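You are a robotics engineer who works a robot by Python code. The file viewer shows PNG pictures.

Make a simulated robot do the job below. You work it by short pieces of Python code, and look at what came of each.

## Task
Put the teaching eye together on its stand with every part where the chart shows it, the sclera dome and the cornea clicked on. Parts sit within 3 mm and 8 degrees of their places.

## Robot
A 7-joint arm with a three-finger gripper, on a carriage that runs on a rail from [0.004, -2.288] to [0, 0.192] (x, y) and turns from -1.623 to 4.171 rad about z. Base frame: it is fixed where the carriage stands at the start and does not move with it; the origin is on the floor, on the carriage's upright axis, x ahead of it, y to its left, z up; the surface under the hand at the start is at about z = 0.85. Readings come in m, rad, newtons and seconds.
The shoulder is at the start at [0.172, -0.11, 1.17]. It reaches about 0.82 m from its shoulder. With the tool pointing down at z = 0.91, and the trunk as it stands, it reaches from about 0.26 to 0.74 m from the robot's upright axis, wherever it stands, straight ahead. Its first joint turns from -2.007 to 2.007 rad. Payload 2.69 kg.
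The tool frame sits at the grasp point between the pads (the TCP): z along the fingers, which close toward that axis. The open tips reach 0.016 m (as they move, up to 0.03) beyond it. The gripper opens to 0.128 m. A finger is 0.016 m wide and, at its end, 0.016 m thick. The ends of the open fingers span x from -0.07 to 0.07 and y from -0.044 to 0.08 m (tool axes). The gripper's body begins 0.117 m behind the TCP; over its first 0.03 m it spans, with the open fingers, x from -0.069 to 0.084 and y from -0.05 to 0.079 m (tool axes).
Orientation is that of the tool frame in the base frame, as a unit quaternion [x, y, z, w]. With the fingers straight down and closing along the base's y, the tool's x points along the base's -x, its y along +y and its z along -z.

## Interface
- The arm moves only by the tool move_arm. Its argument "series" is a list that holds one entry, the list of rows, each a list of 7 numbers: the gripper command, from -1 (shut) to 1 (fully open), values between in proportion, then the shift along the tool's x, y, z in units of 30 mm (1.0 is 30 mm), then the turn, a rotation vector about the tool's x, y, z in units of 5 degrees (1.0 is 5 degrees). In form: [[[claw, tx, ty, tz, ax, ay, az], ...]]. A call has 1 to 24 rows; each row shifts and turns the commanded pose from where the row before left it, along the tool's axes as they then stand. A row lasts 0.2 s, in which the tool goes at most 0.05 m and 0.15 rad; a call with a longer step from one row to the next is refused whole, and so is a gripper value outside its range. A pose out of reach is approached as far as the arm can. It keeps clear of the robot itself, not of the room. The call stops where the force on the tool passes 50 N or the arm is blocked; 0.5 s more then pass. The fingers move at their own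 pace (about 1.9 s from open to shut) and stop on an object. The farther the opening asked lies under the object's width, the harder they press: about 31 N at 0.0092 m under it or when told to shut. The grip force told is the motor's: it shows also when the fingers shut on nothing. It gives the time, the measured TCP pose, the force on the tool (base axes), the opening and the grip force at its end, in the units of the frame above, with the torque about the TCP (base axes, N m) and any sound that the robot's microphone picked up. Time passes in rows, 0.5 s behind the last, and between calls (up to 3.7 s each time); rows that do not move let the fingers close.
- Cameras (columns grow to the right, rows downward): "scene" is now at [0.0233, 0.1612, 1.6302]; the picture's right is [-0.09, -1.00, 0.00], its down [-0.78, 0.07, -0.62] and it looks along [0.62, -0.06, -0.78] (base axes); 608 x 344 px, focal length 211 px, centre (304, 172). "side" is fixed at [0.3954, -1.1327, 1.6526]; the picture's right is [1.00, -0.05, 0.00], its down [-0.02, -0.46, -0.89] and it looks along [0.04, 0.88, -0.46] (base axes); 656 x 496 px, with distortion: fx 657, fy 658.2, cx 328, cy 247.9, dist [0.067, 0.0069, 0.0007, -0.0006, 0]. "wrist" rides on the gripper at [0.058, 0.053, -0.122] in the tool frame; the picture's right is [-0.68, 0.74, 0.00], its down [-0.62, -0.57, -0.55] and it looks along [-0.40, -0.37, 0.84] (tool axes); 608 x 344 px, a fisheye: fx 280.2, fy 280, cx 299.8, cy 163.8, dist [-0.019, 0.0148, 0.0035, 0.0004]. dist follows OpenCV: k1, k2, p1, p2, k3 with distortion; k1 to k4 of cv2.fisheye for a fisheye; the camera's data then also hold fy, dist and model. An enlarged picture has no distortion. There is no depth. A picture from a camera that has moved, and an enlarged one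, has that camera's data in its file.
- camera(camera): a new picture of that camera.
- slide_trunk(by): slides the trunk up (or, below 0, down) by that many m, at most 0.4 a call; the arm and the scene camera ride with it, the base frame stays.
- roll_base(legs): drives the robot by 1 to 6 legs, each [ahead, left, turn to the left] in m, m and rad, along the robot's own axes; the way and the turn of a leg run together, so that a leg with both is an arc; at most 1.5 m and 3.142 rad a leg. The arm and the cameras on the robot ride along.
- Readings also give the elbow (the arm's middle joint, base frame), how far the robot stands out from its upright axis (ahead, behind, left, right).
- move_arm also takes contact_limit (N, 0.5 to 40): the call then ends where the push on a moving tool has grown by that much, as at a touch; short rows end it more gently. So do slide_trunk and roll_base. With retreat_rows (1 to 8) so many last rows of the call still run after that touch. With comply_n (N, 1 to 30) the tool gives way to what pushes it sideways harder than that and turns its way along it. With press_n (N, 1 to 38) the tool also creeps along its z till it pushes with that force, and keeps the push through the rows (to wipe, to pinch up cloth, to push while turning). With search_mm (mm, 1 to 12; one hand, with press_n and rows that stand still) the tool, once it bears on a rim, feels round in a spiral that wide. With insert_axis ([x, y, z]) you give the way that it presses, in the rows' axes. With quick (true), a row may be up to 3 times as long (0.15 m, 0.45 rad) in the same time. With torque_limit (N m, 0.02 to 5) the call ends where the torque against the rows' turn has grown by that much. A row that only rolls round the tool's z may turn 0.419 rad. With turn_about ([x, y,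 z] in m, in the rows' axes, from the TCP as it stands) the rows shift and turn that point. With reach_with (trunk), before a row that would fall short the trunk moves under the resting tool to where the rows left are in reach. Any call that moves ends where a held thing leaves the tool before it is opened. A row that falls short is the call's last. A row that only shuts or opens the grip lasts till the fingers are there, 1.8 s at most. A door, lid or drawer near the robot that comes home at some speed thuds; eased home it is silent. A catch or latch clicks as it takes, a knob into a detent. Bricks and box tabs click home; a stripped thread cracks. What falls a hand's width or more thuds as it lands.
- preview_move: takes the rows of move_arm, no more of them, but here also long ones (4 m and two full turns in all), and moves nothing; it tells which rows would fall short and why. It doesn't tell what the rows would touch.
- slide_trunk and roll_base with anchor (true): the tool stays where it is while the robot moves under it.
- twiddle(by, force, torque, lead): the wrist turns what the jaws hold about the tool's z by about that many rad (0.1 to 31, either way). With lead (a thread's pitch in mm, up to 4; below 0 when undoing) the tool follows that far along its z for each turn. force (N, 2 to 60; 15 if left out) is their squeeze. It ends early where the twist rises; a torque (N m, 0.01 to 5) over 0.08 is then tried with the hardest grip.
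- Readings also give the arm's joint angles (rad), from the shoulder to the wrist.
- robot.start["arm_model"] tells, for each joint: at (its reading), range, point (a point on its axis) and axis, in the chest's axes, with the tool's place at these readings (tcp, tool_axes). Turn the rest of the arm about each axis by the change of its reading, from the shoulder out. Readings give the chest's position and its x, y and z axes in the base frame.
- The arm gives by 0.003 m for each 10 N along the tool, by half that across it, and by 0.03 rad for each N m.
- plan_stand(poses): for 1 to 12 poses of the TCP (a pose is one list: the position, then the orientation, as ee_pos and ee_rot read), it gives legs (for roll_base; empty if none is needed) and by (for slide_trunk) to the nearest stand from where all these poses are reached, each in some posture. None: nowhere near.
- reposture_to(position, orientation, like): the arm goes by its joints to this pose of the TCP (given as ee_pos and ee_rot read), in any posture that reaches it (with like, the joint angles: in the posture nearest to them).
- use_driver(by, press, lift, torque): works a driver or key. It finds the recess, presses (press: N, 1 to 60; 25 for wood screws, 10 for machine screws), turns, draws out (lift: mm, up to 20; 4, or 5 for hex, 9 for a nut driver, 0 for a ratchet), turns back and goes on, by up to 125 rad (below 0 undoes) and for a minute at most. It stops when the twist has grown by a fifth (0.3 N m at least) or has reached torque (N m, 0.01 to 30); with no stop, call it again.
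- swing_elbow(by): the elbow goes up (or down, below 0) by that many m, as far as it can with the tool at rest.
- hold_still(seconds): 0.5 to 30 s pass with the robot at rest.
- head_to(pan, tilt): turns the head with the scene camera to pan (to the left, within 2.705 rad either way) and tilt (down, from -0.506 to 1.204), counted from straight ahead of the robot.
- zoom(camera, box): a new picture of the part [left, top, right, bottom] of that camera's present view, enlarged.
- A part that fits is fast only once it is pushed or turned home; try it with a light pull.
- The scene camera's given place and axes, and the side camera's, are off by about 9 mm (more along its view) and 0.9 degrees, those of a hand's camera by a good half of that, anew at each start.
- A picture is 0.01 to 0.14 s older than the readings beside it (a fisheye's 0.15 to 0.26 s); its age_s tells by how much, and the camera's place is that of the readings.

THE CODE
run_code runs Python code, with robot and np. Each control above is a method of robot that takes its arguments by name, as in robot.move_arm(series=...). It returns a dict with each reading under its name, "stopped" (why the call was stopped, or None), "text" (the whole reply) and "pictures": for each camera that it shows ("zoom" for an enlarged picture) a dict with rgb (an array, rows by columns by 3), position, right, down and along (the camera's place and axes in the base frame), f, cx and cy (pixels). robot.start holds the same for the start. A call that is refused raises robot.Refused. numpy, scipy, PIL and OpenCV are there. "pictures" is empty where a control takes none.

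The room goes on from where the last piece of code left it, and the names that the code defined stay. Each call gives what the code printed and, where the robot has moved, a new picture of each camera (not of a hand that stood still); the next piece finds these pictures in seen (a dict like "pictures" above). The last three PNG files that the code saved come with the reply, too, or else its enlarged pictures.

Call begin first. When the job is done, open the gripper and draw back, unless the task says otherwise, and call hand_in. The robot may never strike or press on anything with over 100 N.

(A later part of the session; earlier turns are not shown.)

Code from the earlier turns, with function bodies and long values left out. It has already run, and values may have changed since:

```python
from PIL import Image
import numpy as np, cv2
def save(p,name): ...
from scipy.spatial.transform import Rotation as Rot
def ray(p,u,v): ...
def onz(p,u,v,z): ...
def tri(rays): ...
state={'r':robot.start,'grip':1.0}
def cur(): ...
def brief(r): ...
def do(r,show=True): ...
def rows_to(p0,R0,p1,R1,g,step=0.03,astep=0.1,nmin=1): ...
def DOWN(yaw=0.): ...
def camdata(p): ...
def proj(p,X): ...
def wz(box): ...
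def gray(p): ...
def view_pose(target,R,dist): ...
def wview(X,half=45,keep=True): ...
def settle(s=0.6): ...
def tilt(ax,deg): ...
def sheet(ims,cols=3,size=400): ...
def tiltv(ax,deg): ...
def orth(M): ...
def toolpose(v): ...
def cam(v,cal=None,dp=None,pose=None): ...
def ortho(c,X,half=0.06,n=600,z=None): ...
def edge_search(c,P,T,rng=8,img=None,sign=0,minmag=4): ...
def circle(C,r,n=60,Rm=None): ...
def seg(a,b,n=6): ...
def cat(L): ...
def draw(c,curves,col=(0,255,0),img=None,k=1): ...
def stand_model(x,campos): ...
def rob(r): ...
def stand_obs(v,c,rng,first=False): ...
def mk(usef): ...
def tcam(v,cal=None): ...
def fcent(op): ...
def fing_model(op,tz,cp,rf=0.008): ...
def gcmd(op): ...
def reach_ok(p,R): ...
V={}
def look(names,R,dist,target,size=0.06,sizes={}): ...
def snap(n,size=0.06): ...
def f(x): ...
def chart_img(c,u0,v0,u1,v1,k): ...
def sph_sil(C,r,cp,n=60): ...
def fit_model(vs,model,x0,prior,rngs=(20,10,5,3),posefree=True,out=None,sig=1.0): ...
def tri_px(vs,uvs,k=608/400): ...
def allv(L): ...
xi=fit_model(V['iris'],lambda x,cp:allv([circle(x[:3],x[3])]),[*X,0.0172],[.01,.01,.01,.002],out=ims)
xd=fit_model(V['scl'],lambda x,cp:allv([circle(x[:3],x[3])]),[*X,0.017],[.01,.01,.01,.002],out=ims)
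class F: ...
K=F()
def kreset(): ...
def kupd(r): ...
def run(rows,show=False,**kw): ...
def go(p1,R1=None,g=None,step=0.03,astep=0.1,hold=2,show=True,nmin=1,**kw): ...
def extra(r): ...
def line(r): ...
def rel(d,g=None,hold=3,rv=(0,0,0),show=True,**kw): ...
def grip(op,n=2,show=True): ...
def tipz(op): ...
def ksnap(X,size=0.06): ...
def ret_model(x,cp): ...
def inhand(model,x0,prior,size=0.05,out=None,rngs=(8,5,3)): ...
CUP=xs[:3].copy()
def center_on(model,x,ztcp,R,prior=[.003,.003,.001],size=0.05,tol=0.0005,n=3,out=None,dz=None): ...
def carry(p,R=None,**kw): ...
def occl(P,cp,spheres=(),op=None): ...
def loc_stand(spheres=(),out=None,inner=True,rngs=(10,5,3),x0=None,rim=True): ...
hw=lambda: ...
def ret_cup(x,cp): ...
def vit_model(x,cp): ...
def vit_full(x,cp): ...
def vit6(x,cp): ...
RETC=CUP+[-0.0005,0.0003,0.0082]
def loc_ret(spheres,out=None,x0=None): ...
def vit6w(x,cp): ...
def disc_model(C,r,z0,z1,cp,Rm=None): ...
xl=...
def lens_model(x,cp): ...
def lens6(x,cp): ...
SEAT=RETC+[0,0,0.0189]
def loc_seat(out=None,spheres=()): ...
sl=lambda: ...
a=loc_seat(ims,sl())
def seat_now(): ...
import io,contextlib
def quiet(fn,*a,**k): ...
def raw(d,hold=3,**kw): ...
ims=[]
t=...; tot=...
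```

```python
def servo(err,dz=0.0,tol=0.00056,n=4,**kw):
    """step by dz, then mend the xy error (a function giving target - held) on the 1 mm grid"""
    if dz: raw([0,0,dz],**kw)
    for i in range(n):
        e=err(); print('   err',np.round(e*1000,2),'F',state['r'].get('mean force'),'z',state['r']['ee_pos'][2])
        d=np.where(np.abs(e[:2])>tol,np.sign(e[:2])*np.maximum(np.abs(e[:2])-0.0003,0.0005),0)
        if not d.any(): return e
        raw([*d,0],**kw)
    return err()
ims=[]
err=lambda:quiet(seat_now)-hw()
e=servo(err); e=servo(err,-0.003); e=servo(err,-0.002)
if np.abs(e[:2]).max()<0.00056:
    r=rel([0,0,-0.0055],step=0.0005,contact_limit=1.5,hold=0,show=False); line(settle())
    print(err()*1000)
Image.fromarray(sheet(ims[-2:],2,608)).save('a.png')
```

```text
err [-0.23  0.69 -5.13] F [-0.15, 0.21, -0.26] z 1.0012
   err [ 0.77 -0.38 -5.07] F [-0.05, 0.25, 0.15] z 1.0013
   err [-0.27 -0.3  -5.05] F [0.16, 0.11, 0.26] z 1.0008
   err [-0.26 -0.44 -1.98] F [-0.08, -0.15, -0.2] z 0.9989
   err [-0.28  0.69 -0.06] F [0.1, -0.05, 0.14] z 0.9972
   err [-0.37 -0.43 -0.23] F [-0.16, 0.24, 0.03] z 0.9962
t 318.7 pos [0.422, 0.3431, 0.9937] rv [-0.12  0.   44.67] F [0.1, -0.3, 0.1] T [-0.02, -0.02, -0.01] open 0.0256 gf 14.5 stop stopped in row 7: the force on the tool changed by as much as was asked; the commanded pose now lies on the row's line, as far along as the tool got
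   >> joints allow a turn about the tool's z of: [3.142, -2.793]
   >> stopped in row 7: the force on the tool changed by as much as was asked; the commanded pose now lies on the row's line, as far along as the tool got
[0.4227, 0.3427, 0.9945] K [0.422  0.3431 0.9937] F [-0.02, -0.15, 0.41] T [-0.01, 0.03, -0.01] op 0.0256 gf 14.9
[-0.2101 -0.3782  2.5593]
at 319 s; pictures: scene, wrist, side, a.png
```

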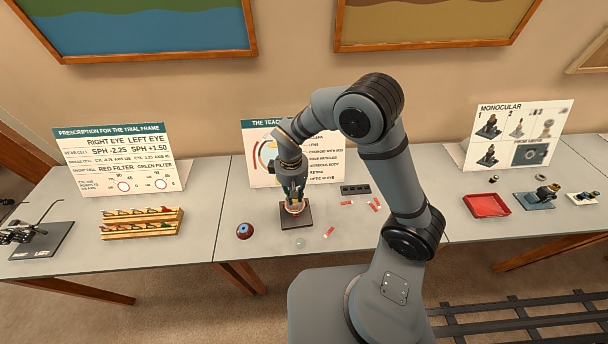

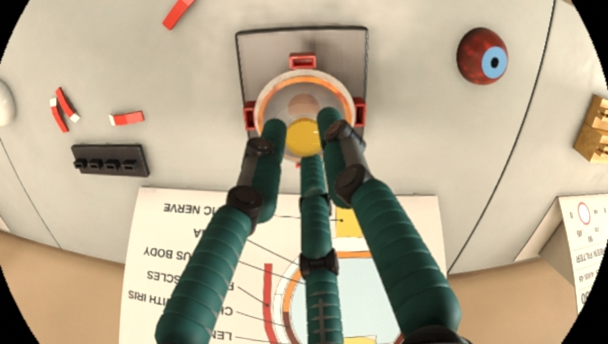

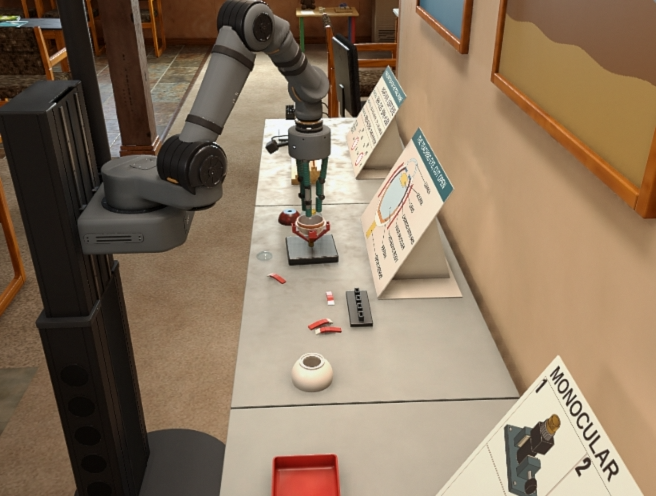

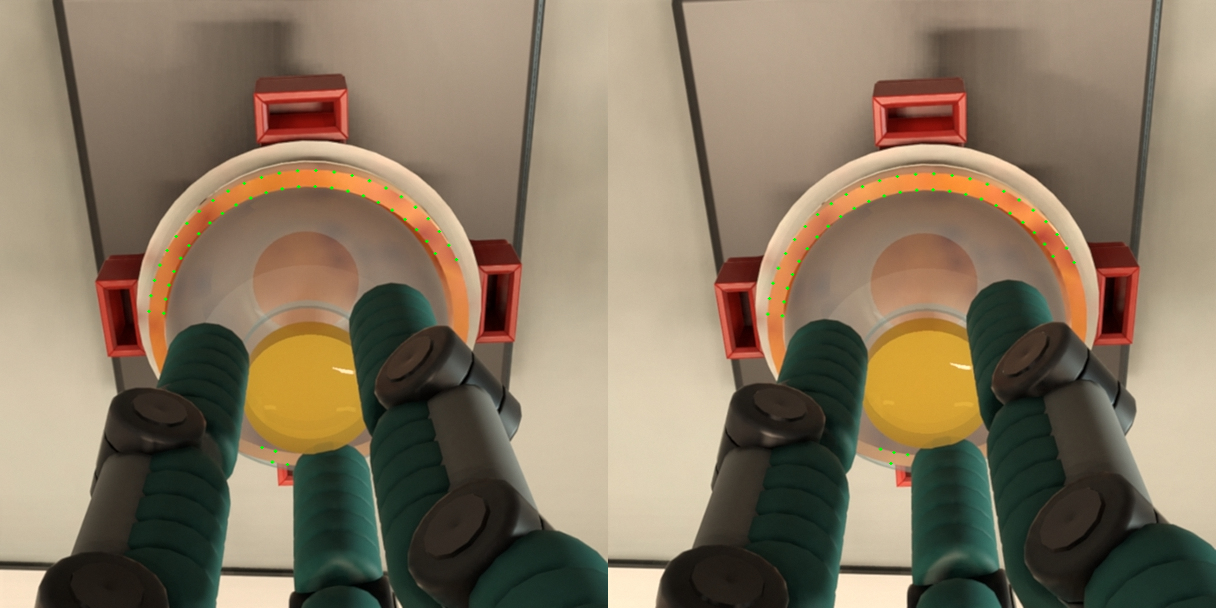

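```python
raw([0,0,0.0006]); grip(0.031)
rel([0,0,0.03],step=0.006); grip(0.09)
ims=[]
a=loc_seat(ims)
v=ksnap(SEAT,0.03)
def lens6w(x,cp):
    return disc_model(x[:3],xl[3],xl[4],xl[5],cp,Rot.from_rotvec([x[3],x[4],0]))
seat=a[:3]+[a[3],a[4],0.0189]
xx=fit_model([v],lens6w,[*(seat-[0,0,0.005]),0,0],[.001,.001,.002,.1,.1],rngs=(12,6,3),posefree=False,out=ims); print('lens base - seat top',(xx[:3]-seat)*1000)
zs=robot.zoom(camera='side',box=[280,195,345,240])['pictures']['zoom']
Image.fromarray(sheet([v['rgb'],ims[1],zs['rgb']],3,560)).save('a.png')
```

```text
[0.4226, 0.3427, 0.9949] K [0.4223 0.3429 0.9944] F [0.04, -0.11, 0.18] T [0.0, 0.0, -0.01] op 0.0309 gf 0.0
[0.4231, 0.3429, 1.0257] K [0.4226 0.3429 1.0248] F [-0.08, 0.09, -0.06] T [-0.03, 0.01, 0.0] op 0.0309 gf 0.1
[0.4233, 0.3429, 1.0257] K [0.4226 0.3429 1.0248] F [-0.18, -0.16, -0.02] T [-0.01, 0.0, -0.02] op 0.0897 gf 0.0
[422.25 341.44 944.68   0.1    0.6 ] cost 46.0 n 170 dp 0.0
[422.85 341.39 959.54  -0.07   0.27] cost 1.7 n 60 dp 0.0
lens base - seat top [ 0.4976 -0.6422 -4.037 ]
at 324 s; pictures: scene, wrist, side, a.png
```

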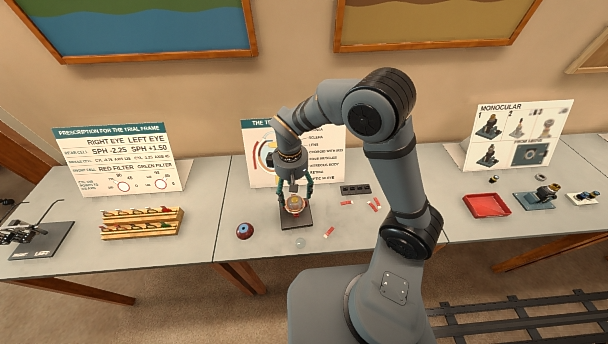

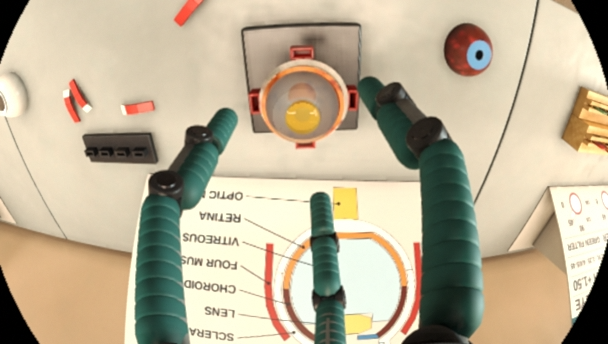

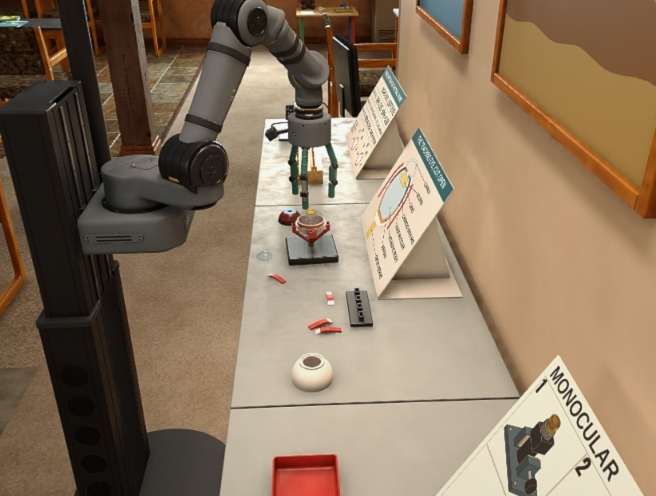

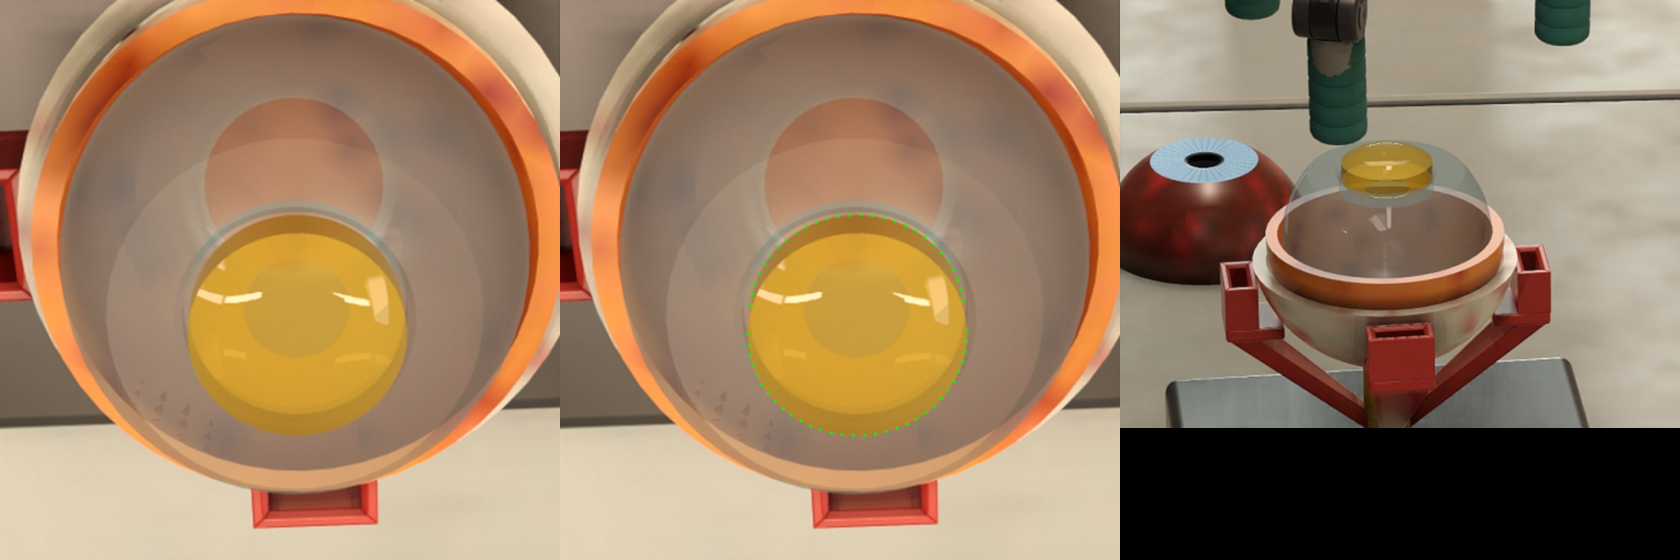

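```python
go([CUP[0],CUP[1]+0.02,1.04],show=False)
go([xi[0],xi[1],1.0],DOWN(45),g=gcmd(0.084),show=False)
go([xi[0],xi[1],0.92],DOWN(45),step=0.015,hold=3)
def iris_model(x,cp):
    P,T=circle(x[:3],0.01738)
    P2,T2=circle(x[:3]-[0,0,0.0284],0.0339)
    vis=((P2-x[:3])[:,:2]*(cp-P2)[:,:2]).sum(1)>0.0005
    P,T=np.vstack([P,P2]),np.vstack([T,T2]); return P,T,np.r_[np.ones(60,bool),vis&False]&occl(P,cp)
ims=[]
v=ksnap(xi[:3],0.05); x=fit_model([v],iris_model,xi[:3],[.003,.003,.0007],rngs=(14,7,3),posefree=False,out=ims)
x=center_on(iris_model,x,0.006,DOWN(45),prior=[.003,.003,.0007],out=ims,tol=0.0007)
r=rel([0,0,-0.010],step=0.0007,contact_limit=1.5,hold=0,show=False); line(settle()); zt=K.p[2]
print('tips at',zt-tipz(0.084))
raw([0,0,tipz(0.068)-tipz(0.084)+0.0012])
def err():
    global x
    x=quiet(fit_model,[ksnap(x,0.05)],iris_model,x,[.003,.003,.0007],rngs=(10,5,3),posefree=False,out=ims); return x-K.p
servo(err)
Image.fromarray(sheet(ims[-2:],2,608)).save('a.png')
```

```text
go [0.3676 0.5411 0.92  ] meas-aim [-0.9 -0.7  0.2] [0.11 0.04 0.18] K-aim [-0.1 -0.1  0. ] F [-0.13, 0.0, -0.48] op 0.0838 gf 0.1 q [0.169, -1.368, 0.862, 1.543, -0.222, 0.855, 0.187]
[367.63 541.47 878.17] cost 0.2 n 60 dp 0.0
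[367.57 541.13 877.95] cost 0.2 n 60 dp 0.0
   offset [ 0.03 -0.28 -6.38]
t 334.1 pos [0.3669, 0.5423, 0.8779] rv [ 0.12  0.12 45.18] F [0.8, 0.0, -0.1] T [-0.01, -0.01, 0.03] open 0.0838 gf 0.0 stop stopped in row 12: the force on the tool changed by as much as was asked; the commanded pose now lies on the row's line, as far along as the tool got
   >> joints allow a turn about the tool's z of: [2.793, -3.142]
   >> stopped in row 12: the force on the tool changed by as much as was asked; the commanded pose now lies on the row's line, as far along as the tool got
[0.3669, 0.5423, 0.8779] K [0.3669 0.5423 0.8779] F [-0.2, -0.02, 0.07] T [0.04, -0.04, -0.01] op 0.0838 gf 0.0
tips at 0.8506424528301887
   err [ 0.4  -0.19 -3.22] F [0.0, -0.04, 0.2] z 0.8807
at 336 s; pictures: scene, wrist, side, a.png
```

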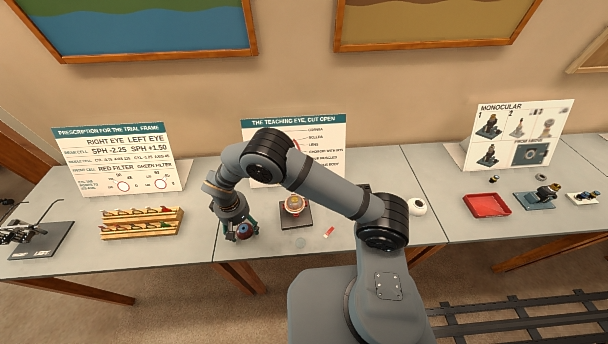

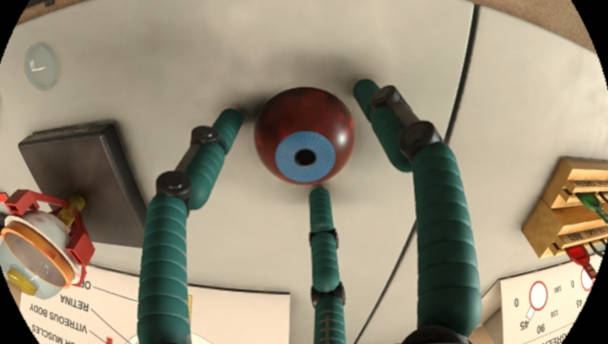

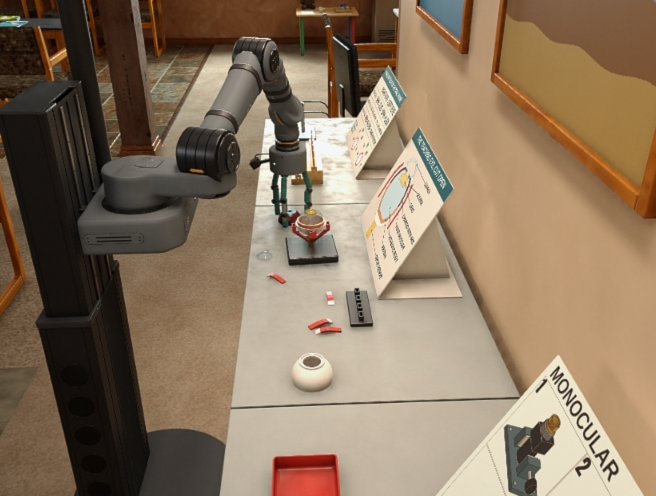

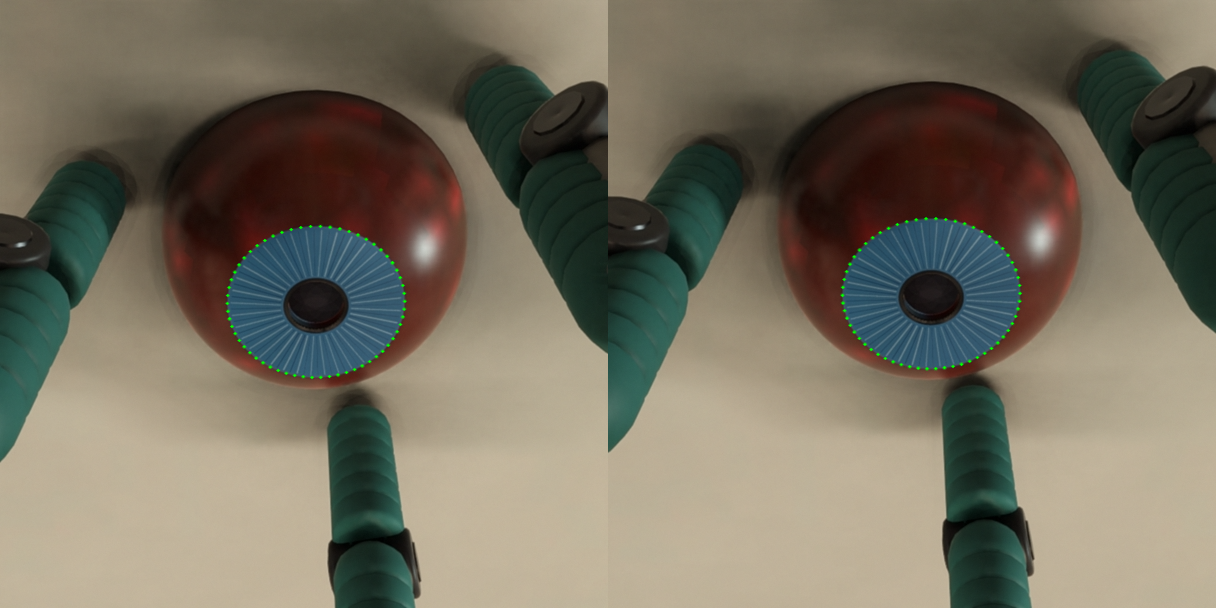

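```python
grip(0.073); grip(0.0615,4)
def iris6(x,cp):
    Rm=Rot.from_rotvec([x[3],x[4],0])
    P,T=circle(x[:3]+Rm.apply([0,0,-0.0284]),0.01738,Rm=Rm)
    P2,T2=sph_sil(x[:3],0.0339,cp); vis=((P2-x[:3])[:,2]<-0.002)&((P2-x[:3])[:,2]>-0.027)
    P3,T3=circle(x[:3],0.0339,Rm=Rm); v3=((P3-x[:3])*(cp-P3)).sum(1)>0.0003
    P,T=np.vstack([P,P2,P3]),np.vstack([T,T2,T3])
    return P,T,np.r_[np.ones(60,bool),vis,v3]&occl(K.p+K.R.apply(P),K.p+K.R.apply(cp))
ims=[]
h=inhand(iris6,[0,0,0.0316,0,0],[.002,.002,.002,.05,.05],out=ims)
for dz in(0.003,0.005): carry(K.p+[0,0,dz],step=0.002)
settle(2); line(state['r'])
h=inhand(iris6,h,[.002,.002,.002,.05,.05],out=ims)
Image.fromarray(sheet(ims,2,608)).save('a.png')
```

```text
[0.3662, 0.5418, 0.8807] K [0.3666 0.542  0.8808] F [0.08, -0.01, 0.08] T [0.0, 0.0, 0.0] op 0.0724 gf 0.0
[0.3662, 0.5418, 0.8807] K [0.3666 0.542  0.8808] F [0.24, 0.1, 0.01] T [-0.03, 0.04, -0.02] op 0.0669 gf 13.4
[ -0.2   -0.04  31.75 -10.79  -0.78] cost 23.8 n 97 dp 0.0
go [0.3666 0.542  0.8838] meas-aim [-0.1  0.1 -0.1] [ 0.02 -0.05 -0.  ] K-aim [-0.  0. -0.] F [0.32, -0.02, 0.03] op 0.0669 gf 13.6 q [0.168, -1.368, 0.955, 1.527, -0.195, 0.764, 0.215]
go [0.3666 0.5421 0.8888] meas-aim [ 1.   1.1 -0.5] [ 0.01 -0.04 -0.  ] K-aim [ 0.3  0.3 -0.1] F [-0.12, 0.1, 0.34] op 0.0669 gf 14.0 q [0.168, -1.365, 0.941, 1.531, -0.199, 0.777, 0.209]
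[0.3677, 0.5432, 0.8884] K [0.3668 0.5423 0.8887] F [0.16, 0.2, -0.23] T [0.0, 0.03, 0.01] op 0.0669 gf 13.6
[-0.09 -0.36 31.94 -2.04  4.24] cost 25.1 n 102 dp 0.0
at 342 s; pictures: scene, wrist, side, a.png
```

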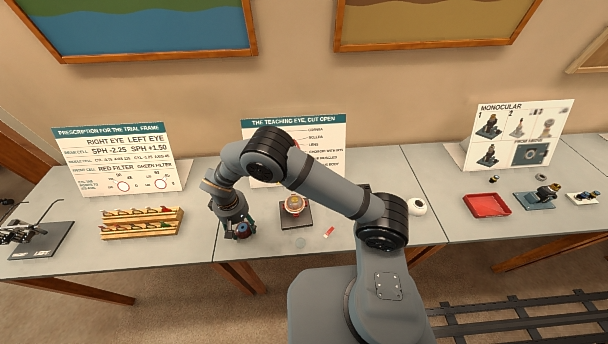

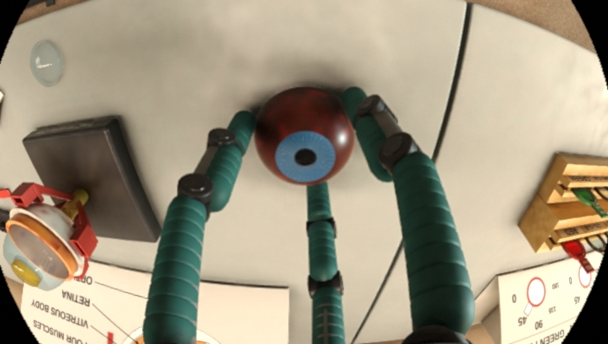

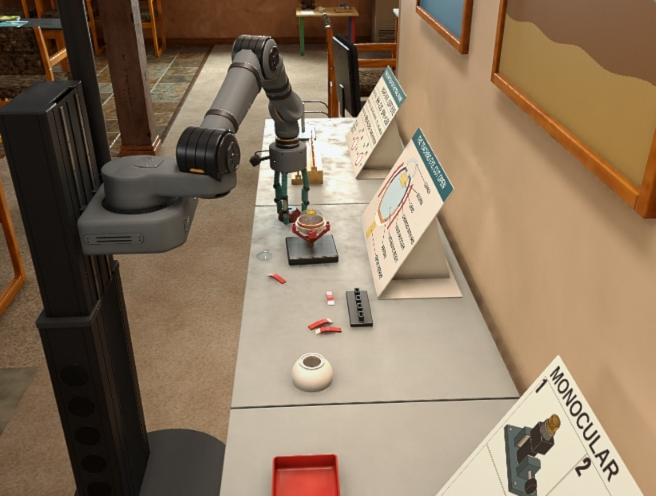

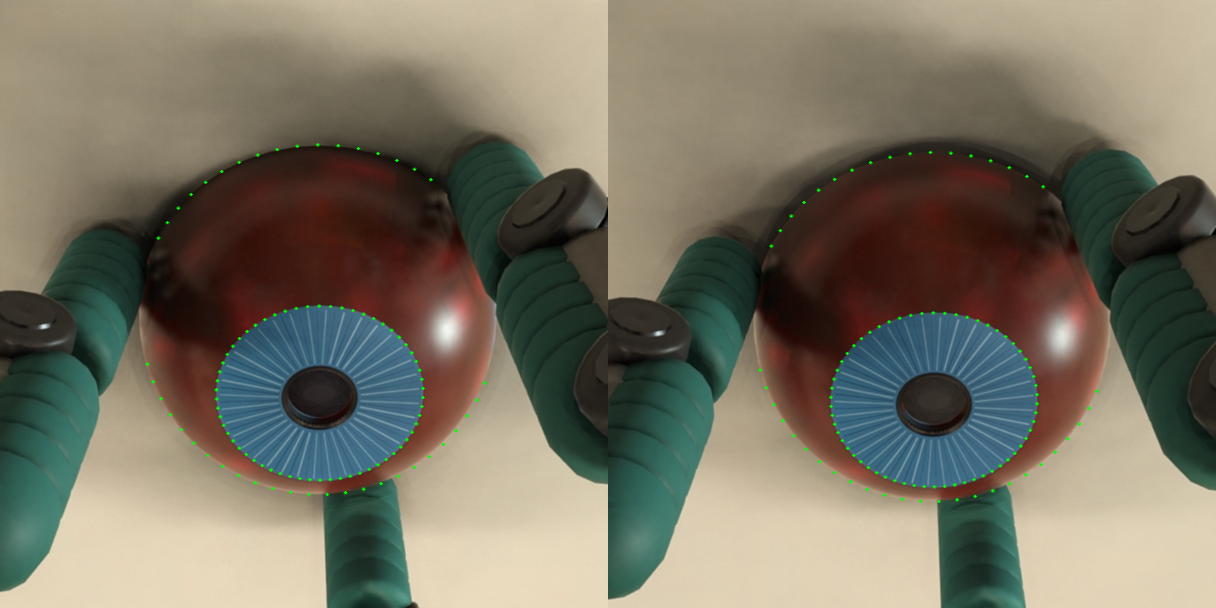

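```python
carry([0.37,0.53,0.96],step=0.008,show=False)
carry([0.385,0.48,1.035],step=0.012,show=False)
carry([CUP[0],CUP[1],1.035],step=0.012)
ims=[]
h=inhand(iris6,h,[.002,.002,.002,.05,.05],out=ims)
def err():
    s1=quiet(loc_ret,[(hw()+[0,0,0.0],0.0345)] if False else [(hw()+[0,0,0.008],0.0335)],ims); return s1+[0.0003,-0.0002,0]-hw()
def err2():
    s2=quiet(loc_stand,[(hw()+[0,0,0.004],0.0345),(RETC,0.0348)],ims); return s2+[-0.0004,0.0002,0.0087]-hw()
carry([CUP[0],CUP[1],1.01],step=0.006,hold=3)
e=servo(err); print(err2()*1000)
e=servo(err,-0.012); print(err2()*1000)
Image.fromarray(sheet([ims[0]]+ims[-2:],3,520)).save('a.png')
```

```text
go [0.4218 0.3422 1.035 ] meas-aim [0.6 0.6 0.1] [-0.02  0.05  0.  ] K-aim [0.1 0.1 0. ] F [0.34, -0.12, 0.14] op 0.0669 gf 13.0 q [0.506, -1.333, 0.372, 1.927, -0.26, 0.984, -0.222]
[-0.2  -0.39 32.12 -2.29  2.83] cost 19.6 n 102 dp 0.0
go [0.4218 0.3422 1.01  ] meas-aim [ 1.1  0.6 -0.5] [ 0.03 -0.06 -0.  ] K-aim [ 0.2  0.1 -0.1] F [-0.47, 0.05, -0.25] op 0.0669 gf 13.3 q [0.522, -1.349, 0.428, 1.957, -0.229, 0.881, -0.192]
   err [ -0.72  -1.08 -32.86] F [-0.47, 0.05, -0.25] z 1.0095
   err [  0.32  -0.14 -33.06] F [-0.17, -0.23, 0.04] z 1.0107
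[ -0.6689   1.234  -32.6186]
   err [  0.66   0.04 -21.18] F [-0.06, 0.25, -0.35] z 0.9988
   err [  0.42  -0.02 -21.13] F [0.25, 0.04, -0.03] z 0.9988
[ -0.5344   1.369  -20.9031]
at 354 s; pictures: scene, wrist, side, a.png
```

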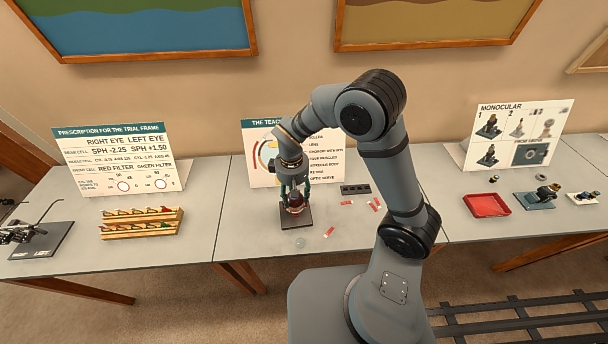

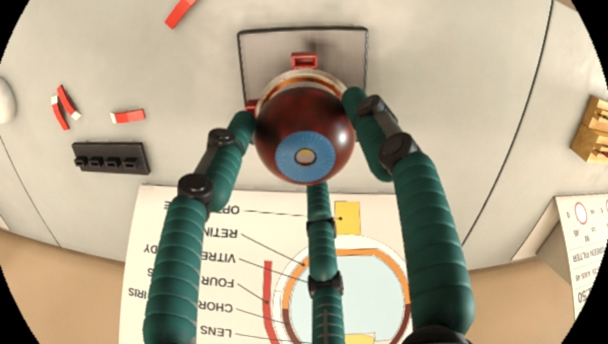

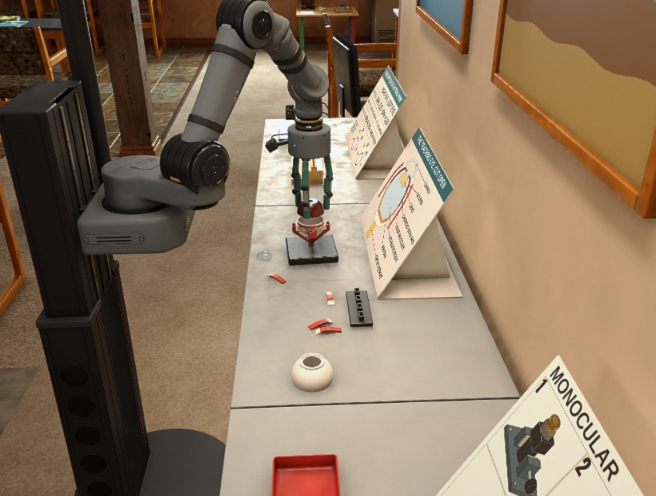

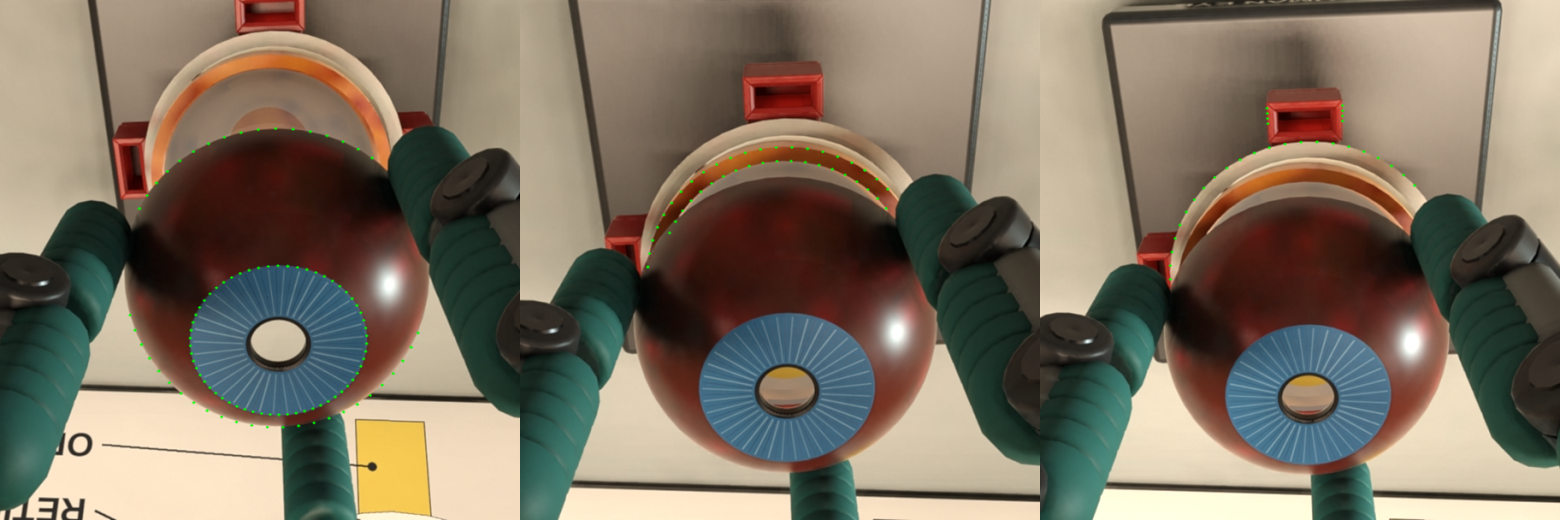

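```python
def err():
    s2=quiet(loc_stand,[(hw()+[0,0,0.004],0.0345),(RETC,0.0348)],ims); return s2+[0.0003,-0.00035,0.0087]-hw()
e=servo(err); e=servo(err,-0.009); e=servo(err,-0.006); e=servo(err,-0.003)
r=rel([0,0,-0.006],step=0.0005,contact_limit=1.5,hold=0,show=False); line(settle())
print(err()*1000)
h2=inhand(iris6,h,[.002,.002,.002,.05,.05],out=ims)
zs=robot.zoom(camera='side',box=[280,195,345,240])['pictures']['zoom']
Image.fromarray(sheet(ims[-2:]+[zs['rgb']],3,560)).save('a.png')
```

```text
err [  0.17   0.82 -20.91] F [0.25, 0.04, -0.03] z 0.9988
   err [  0.09  -0.31 -20.97] F [0.2, -0.35, -0.23] z 0.9972
   err [ -0.81  -0.15 -12.18] F [-0.16, 0.18, -0.36] z 0.9893
   err [  0.1   -0.24 -11.88] F [0.08, -0.16, -0.4] z 0.9884
   err [ 0.21 -0.18 -6.22] F [0.02, -0.07, -0.34] z 0.9839
   err [ 0.2   0.41 -3.08] F [0.01, -0.2, 0.01] z 0.9792
t 360.7 pos [0.4221, 0.3416, 0.9765] rv [ 0.12  0.12 45.18] F [-0.2, 0.6, 1.0] T [0.01, -0.01, 0.01] open 0.0669 gf 13.9 stop stopped in row 9: the force on the tool changed by as much as was asked; the commanded pose now lies on the row's line, as far along as the tool got
   >> joints allow a turn about the tool's z of: [3.142, -2.793]
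   >> stopped in row 9: the force on the tool changed by as much as was asked; the commanded pose now lies on the row's line, as far along as the tool got
[0.4221, 0.3416, 0.9765] K [0.4221 0.3416 0.9765] F [-0.28, 0.2, 0.08] T [-0.04, 0.01, 0.01] op 0.0669 gf 12.9
[0.0053 0.334  0.3713]
[ 0.05 -0.27 31.93 -2.85  9.4 ] cost 18.6 n 101 dp 0.0
at 361 s; pictures: scene, wrist, side, a.png
```

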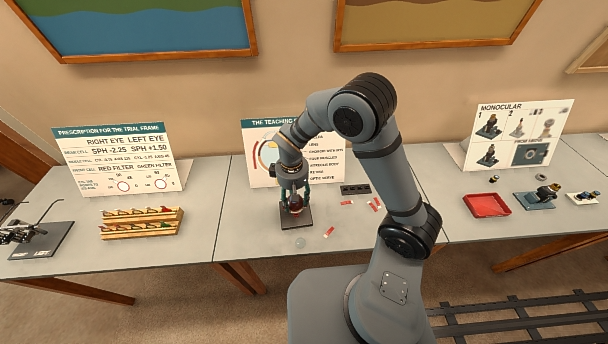

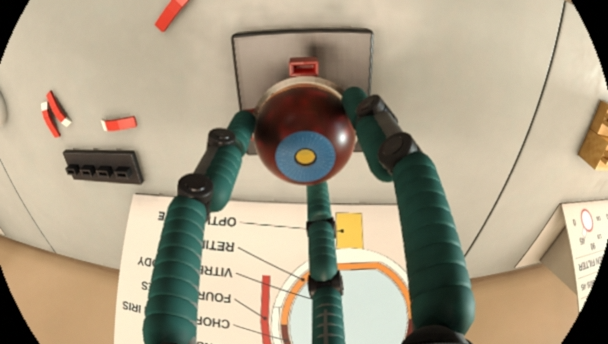

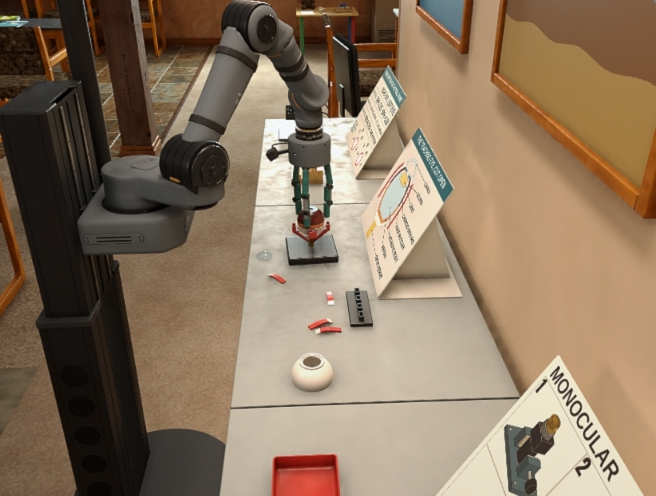

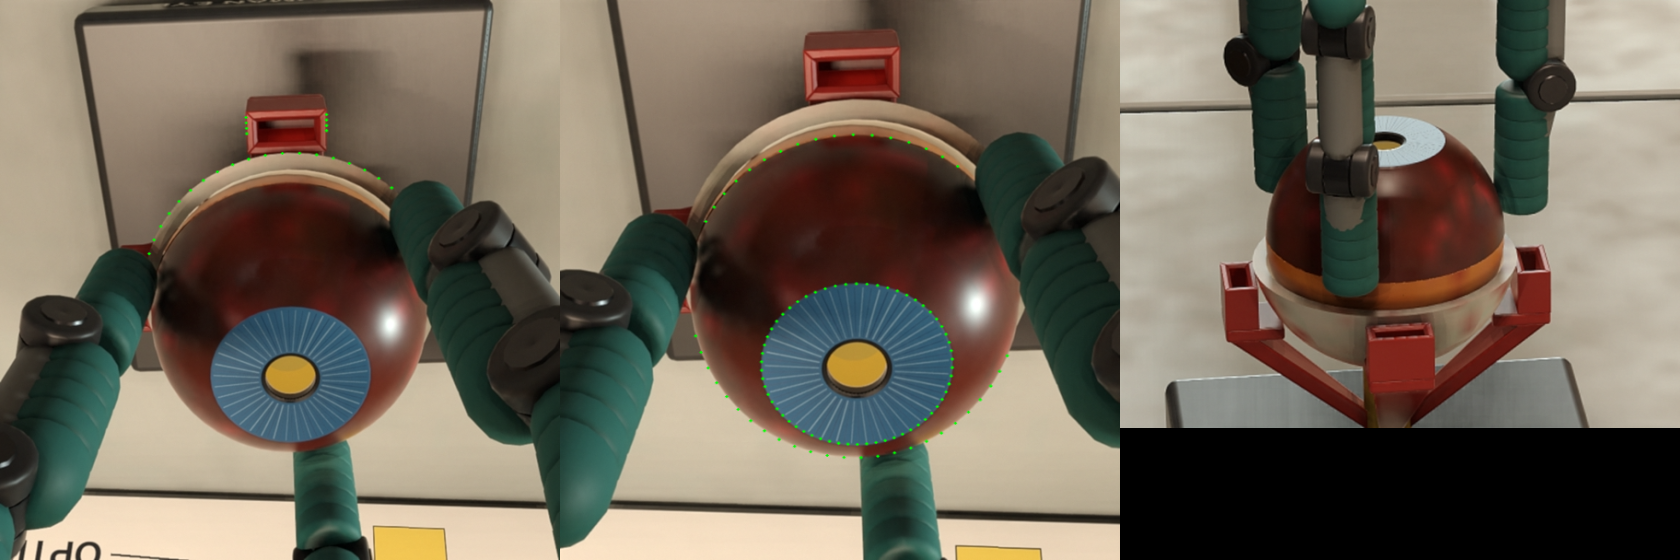

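```python
grip(0.074); grip(0.084)
rel([0,0,0.045],step=0.008); grip(0.11)
ims=[]
v=ksnap(CUP+[0,0,0.02],0.06)
def iris_top(x,cp):
    P,T=circle(x[:3],0.01738,Rm=Rot.from_rotvec([x[3],x[4],0])); return P,T,occl(P,cp)
xx=fit_model([v],iris_top,[*(CUP+[0,0,0.037]),0,0],[.002,.002,.001,.05,.05],rngs=(10,5,3),posefree=False,out=ims)
s2=loc_stand([(RETC,0.0348)],ims); print('iris - cup',(xx[:3]-s2)*1000)
zs=robot.zoom(camera='side',box=[280,195,345,240])['pictures']['zoom']
go([0.42,0.25,1.04],show=False)
go([xd[0],xd[1]+0.03,1.0],DOWN(45),g=gcmd(0.094),show=False)
go([xd[0],xd[1],0.935],DOWN(45),step=0.015,hold=3)
def dome_model(x,cp):
    P,T=circle(x[:3],0.01676); P2,T2=sph_sil(x[:3]-[0,0,0.0311],0.0389,cp); dz=(P2-x[:3])[:,2]+0.0311
    P,T=np.vstack([P,P2]),np.vstack([T,T2])
    return P,T,np.r_[np.ones(60,bool),(dz>-0.005)&(dz<0.015)]&occl(P,cp)
v=ksnap(xd[:3],0.06); x=fit_model([v],dome_model,xd[:3],[.003,.003,.0007],rngs=(12,6,3),posefree=False,out=ims)
Image.fromarray(sheet([ims[0],zs['rgb'],ims[-1]],3,560)).save('a.png')
```

```text
[0.4221, 0.3416, 0.9765] K [0.4221 0.3416 0.9765] F [-0.34, 0.16, 0.43] T [-0.03, -0.03, 0.0] op 0.0741 gf 0.1
[0.4221, 0.3416, 0.9765] K [0.4221 0.3416 0.9765] F [-0.07, 0.0, -0.09] T [0.0, -0.04, -0.01] op 0.0841 gf 0.1
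[0.4223, 0.3423, 1.0209] K [0.4222 0.3418 1.0213] F [0.18, -0.09, 0.35] T [0.01, -0.01, -0.01] op 0.0841 gf 0.1
[0.4223, 0.3423, 1.0209] K [0.4222 0.3418 1.0213] F [-0.21, -0.02, -0.14] T [0.01, 0.0, 0.03] op 0.1101 gf 0.0
[422.24 341.03 973.33  -0.77   2.26] cost 0.3 n 60 dp 0.0
[422.24 341.71 935.65  74.69] cost 7.1 n 64 dp 0.0
iris - cup [ 0.0001 -0.678  37.6721]
go [ 0.4112 -0.1515  0.935 ] meas-aim [0.6 0.7 1. ] [0.11 0.04 0.18] K-aim [0.1 0.1 0.2] F [0.17, -0.02, 0.04] op 0.0942 gf 0.0 q [1.319, -0.813, 0.653, 1.93, -0.162, 0.649, -1.461]
[ 412.02 -151.9   887.74] cost 11.4 n 88 dp 0.0
at 372 s; pictures: scene, wrist, side, a.png
```

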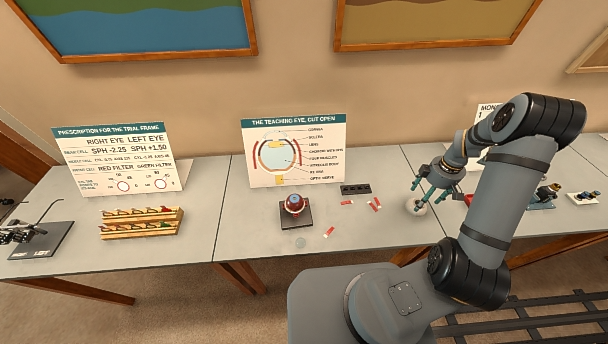

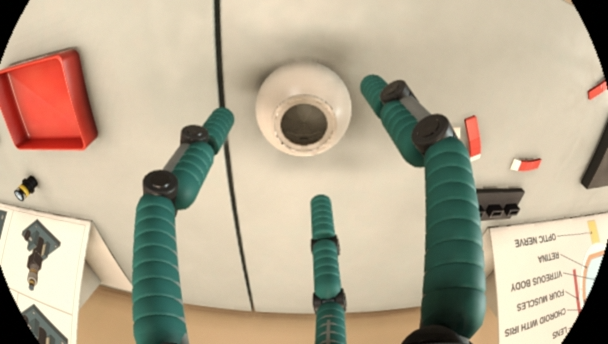

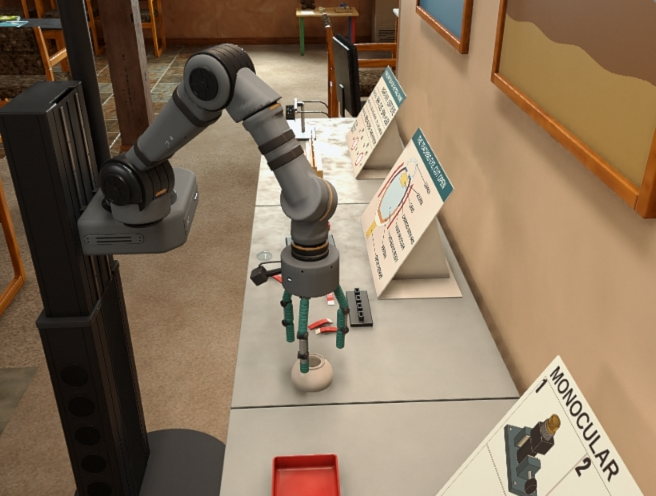

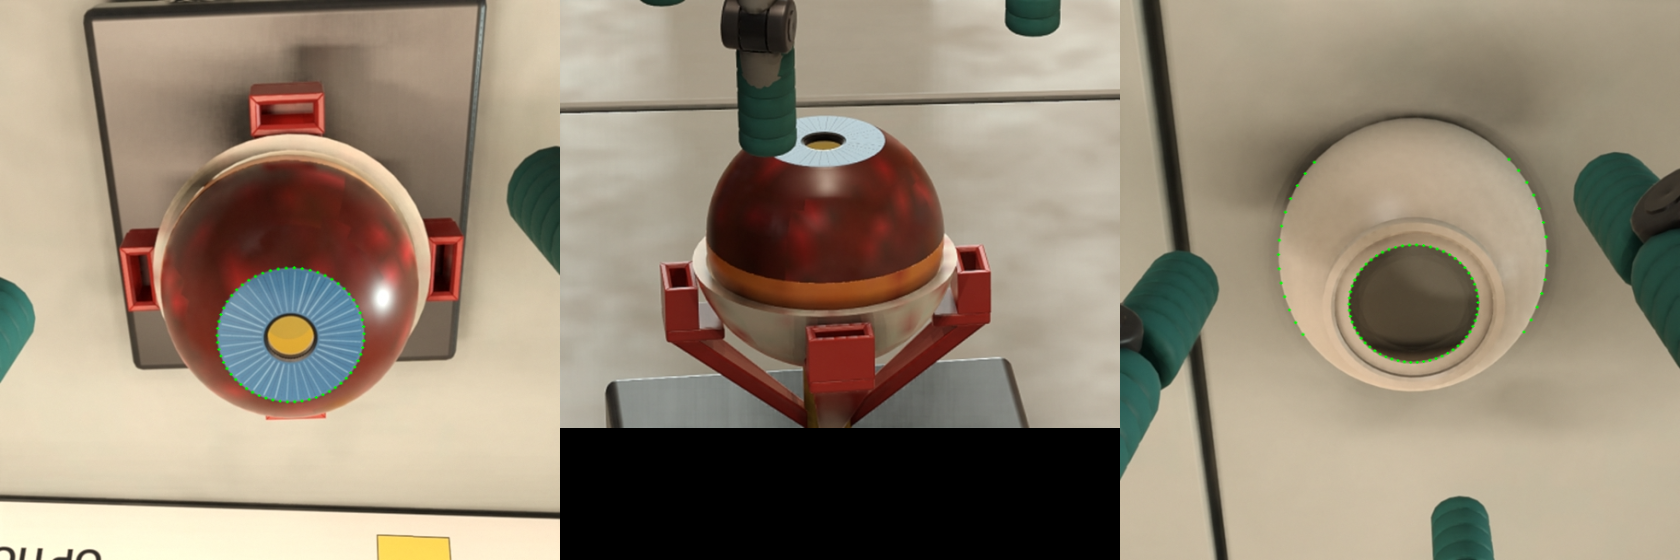

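```python
ims=[]
xd2=fit_model(V['scl']+[v],lambda x,cp:(lambda A,B:(np.vstack([A[0],B[0]]),np.vstack([A[1],B[1]]),np.r_[np.ones(60,bool),((B[0]-x[:3])[:,2]+x[5]>-0.005)&((B[0]-x[:3])[:,2]+x[5]<0.018)]))(circle(x[:3],x[3]),sph_sil(x[:3]-[0,0,x[5]],x[4],cp)),[*xd[:3],0.01676,0.0388,0.0311],[.002,.002,.001,.001,.001,.002],rngs=(6,4,3))
def dome_model(x,cp):
    P,T=circle(x[:3],xd2[3]); P2,T2=sph_sil(x[:3]-[0,0,xd2[5]],xd2[4],cp); dz=(P2-x[:3])[:,2]+xd2[5]
    P,T=np.vstack([P,P2]),np.vstack([T,T2])
    return P,T,np.r_[np.ones(60,bool),(dz>-0.005)&(dz<0.018)]&occl(P,cp)
x=xd2[:3].copy()
go([x[0],x[1],0.8815],step=0.008,hold=3)
def err():
    global x
    x=quiet(fit_model,[ksnap(x,0.06)],dome_model,x,[.003,.003,.0007],rngs=(10,5,3),posefree=False,out=ims); return x-K.p
servo(err)
grip(0.083); grip(0.068,4)
def dome6(x,cp):
    Rm=Rot.from_rotvec([x[3],x[4],0])
    P,T=circle(x[:3]+Rm.apply([0,0,-xd2[5]]),xd2[3],Rm=Rm)
    P2,T2=sph_sil(x[:3],xd2[4],cp); dz=-(P2-x[:3])[:,2]
    P,T=np.vstack([P,P2]),np.vstack([T,T2])
    return P,T,np.r_[np.ones(60,bool),(dz>-0.006)&(dz<0.018)]&occl(K.p+K.R.apply(P),K.p+K.R.apply(cp))
for dz in(0.003,0.005): carry(K.p+[0,0,dz],step=0.002)
settle(1)
h=inhand(dome6,[0,0,0.023,0,0],[.002,.002,.002,.05,.05],size=0.06,out=ims)
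Image.fromarray(sheet(ims[-2:],2,608)).save('a.png')
```

```text
[ 411.38 -151.69  889.19   16.76   38.65   31.7 ] cost 8.7 n 261 dp 0.39
go [ 0.4114 -0.1517  0.8815] meas-aim [ 0.1  0.1 -0.4] [0.09 0.04 0.15] K-aim [ 0.   0.  -0.1] F [-0.06, -0.11, -0.02] op 0.0942 gf 0.2 q [1.321, -0.817, 0.805, 1.925, -0.117, 0.478, -1.415]
   err [-0.8  -0.31  6.63] F [-0.06, -0.11, -0.02] z 0.8811
   err [-0.74 -0.34  6.45] F [-0.03, -0.09, -0.06] z 0.8812
   err [ 0.3  -0.42  6.4 ] F [-0.26, -0.13, -0.12] z 0.8823
[0.4112, -0.1518, 0.8823] K [ 0.4105 -0.1517  0.8816] F [0.01, -0.24, 0.22] T [-0.03, -0.01, -0.02] op 0.0829 gf 0.0
[0.4112, -0.1517, 0.8825] K [ 0.4105 -0.1517  0.8816] F [0.08, -0.28, 0.61] T [0.02, -0.02, -0.03] op 0.0762 gf 25.1
go [ 0.4105 -0.1517  0.8846] meas-aim [ 0.1 -1.3  0.2] [0.06 0.03 0.1 ] K-aim [ 0.  -0.2  0. ] F [-0.39, -0.13, -0.32] op 0.0762 gf 25.0 q [1.323, -0.815, 0.798, 1.929, -0.117, 0.483, -1.419]
go [ 0.4105 -0.1519  0.8896] meas-aim [ 0.7 -1.  -0.5] [0.05 0.02 0.09] K-aim [ 0.1 -0.2 -0.1] F [0.48, -0.23, -0.11] op 0.0762 gf 25.1 q [1.321, -0.813, 0.784, 1.93, -0.122, 0.497, -1.424]
[  0.4    0.73  25.3  -19.29  23.88] cost 13.2 n 73 dp 0.0
at 381 s; pictures: scene, wrist, side, a.png
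```

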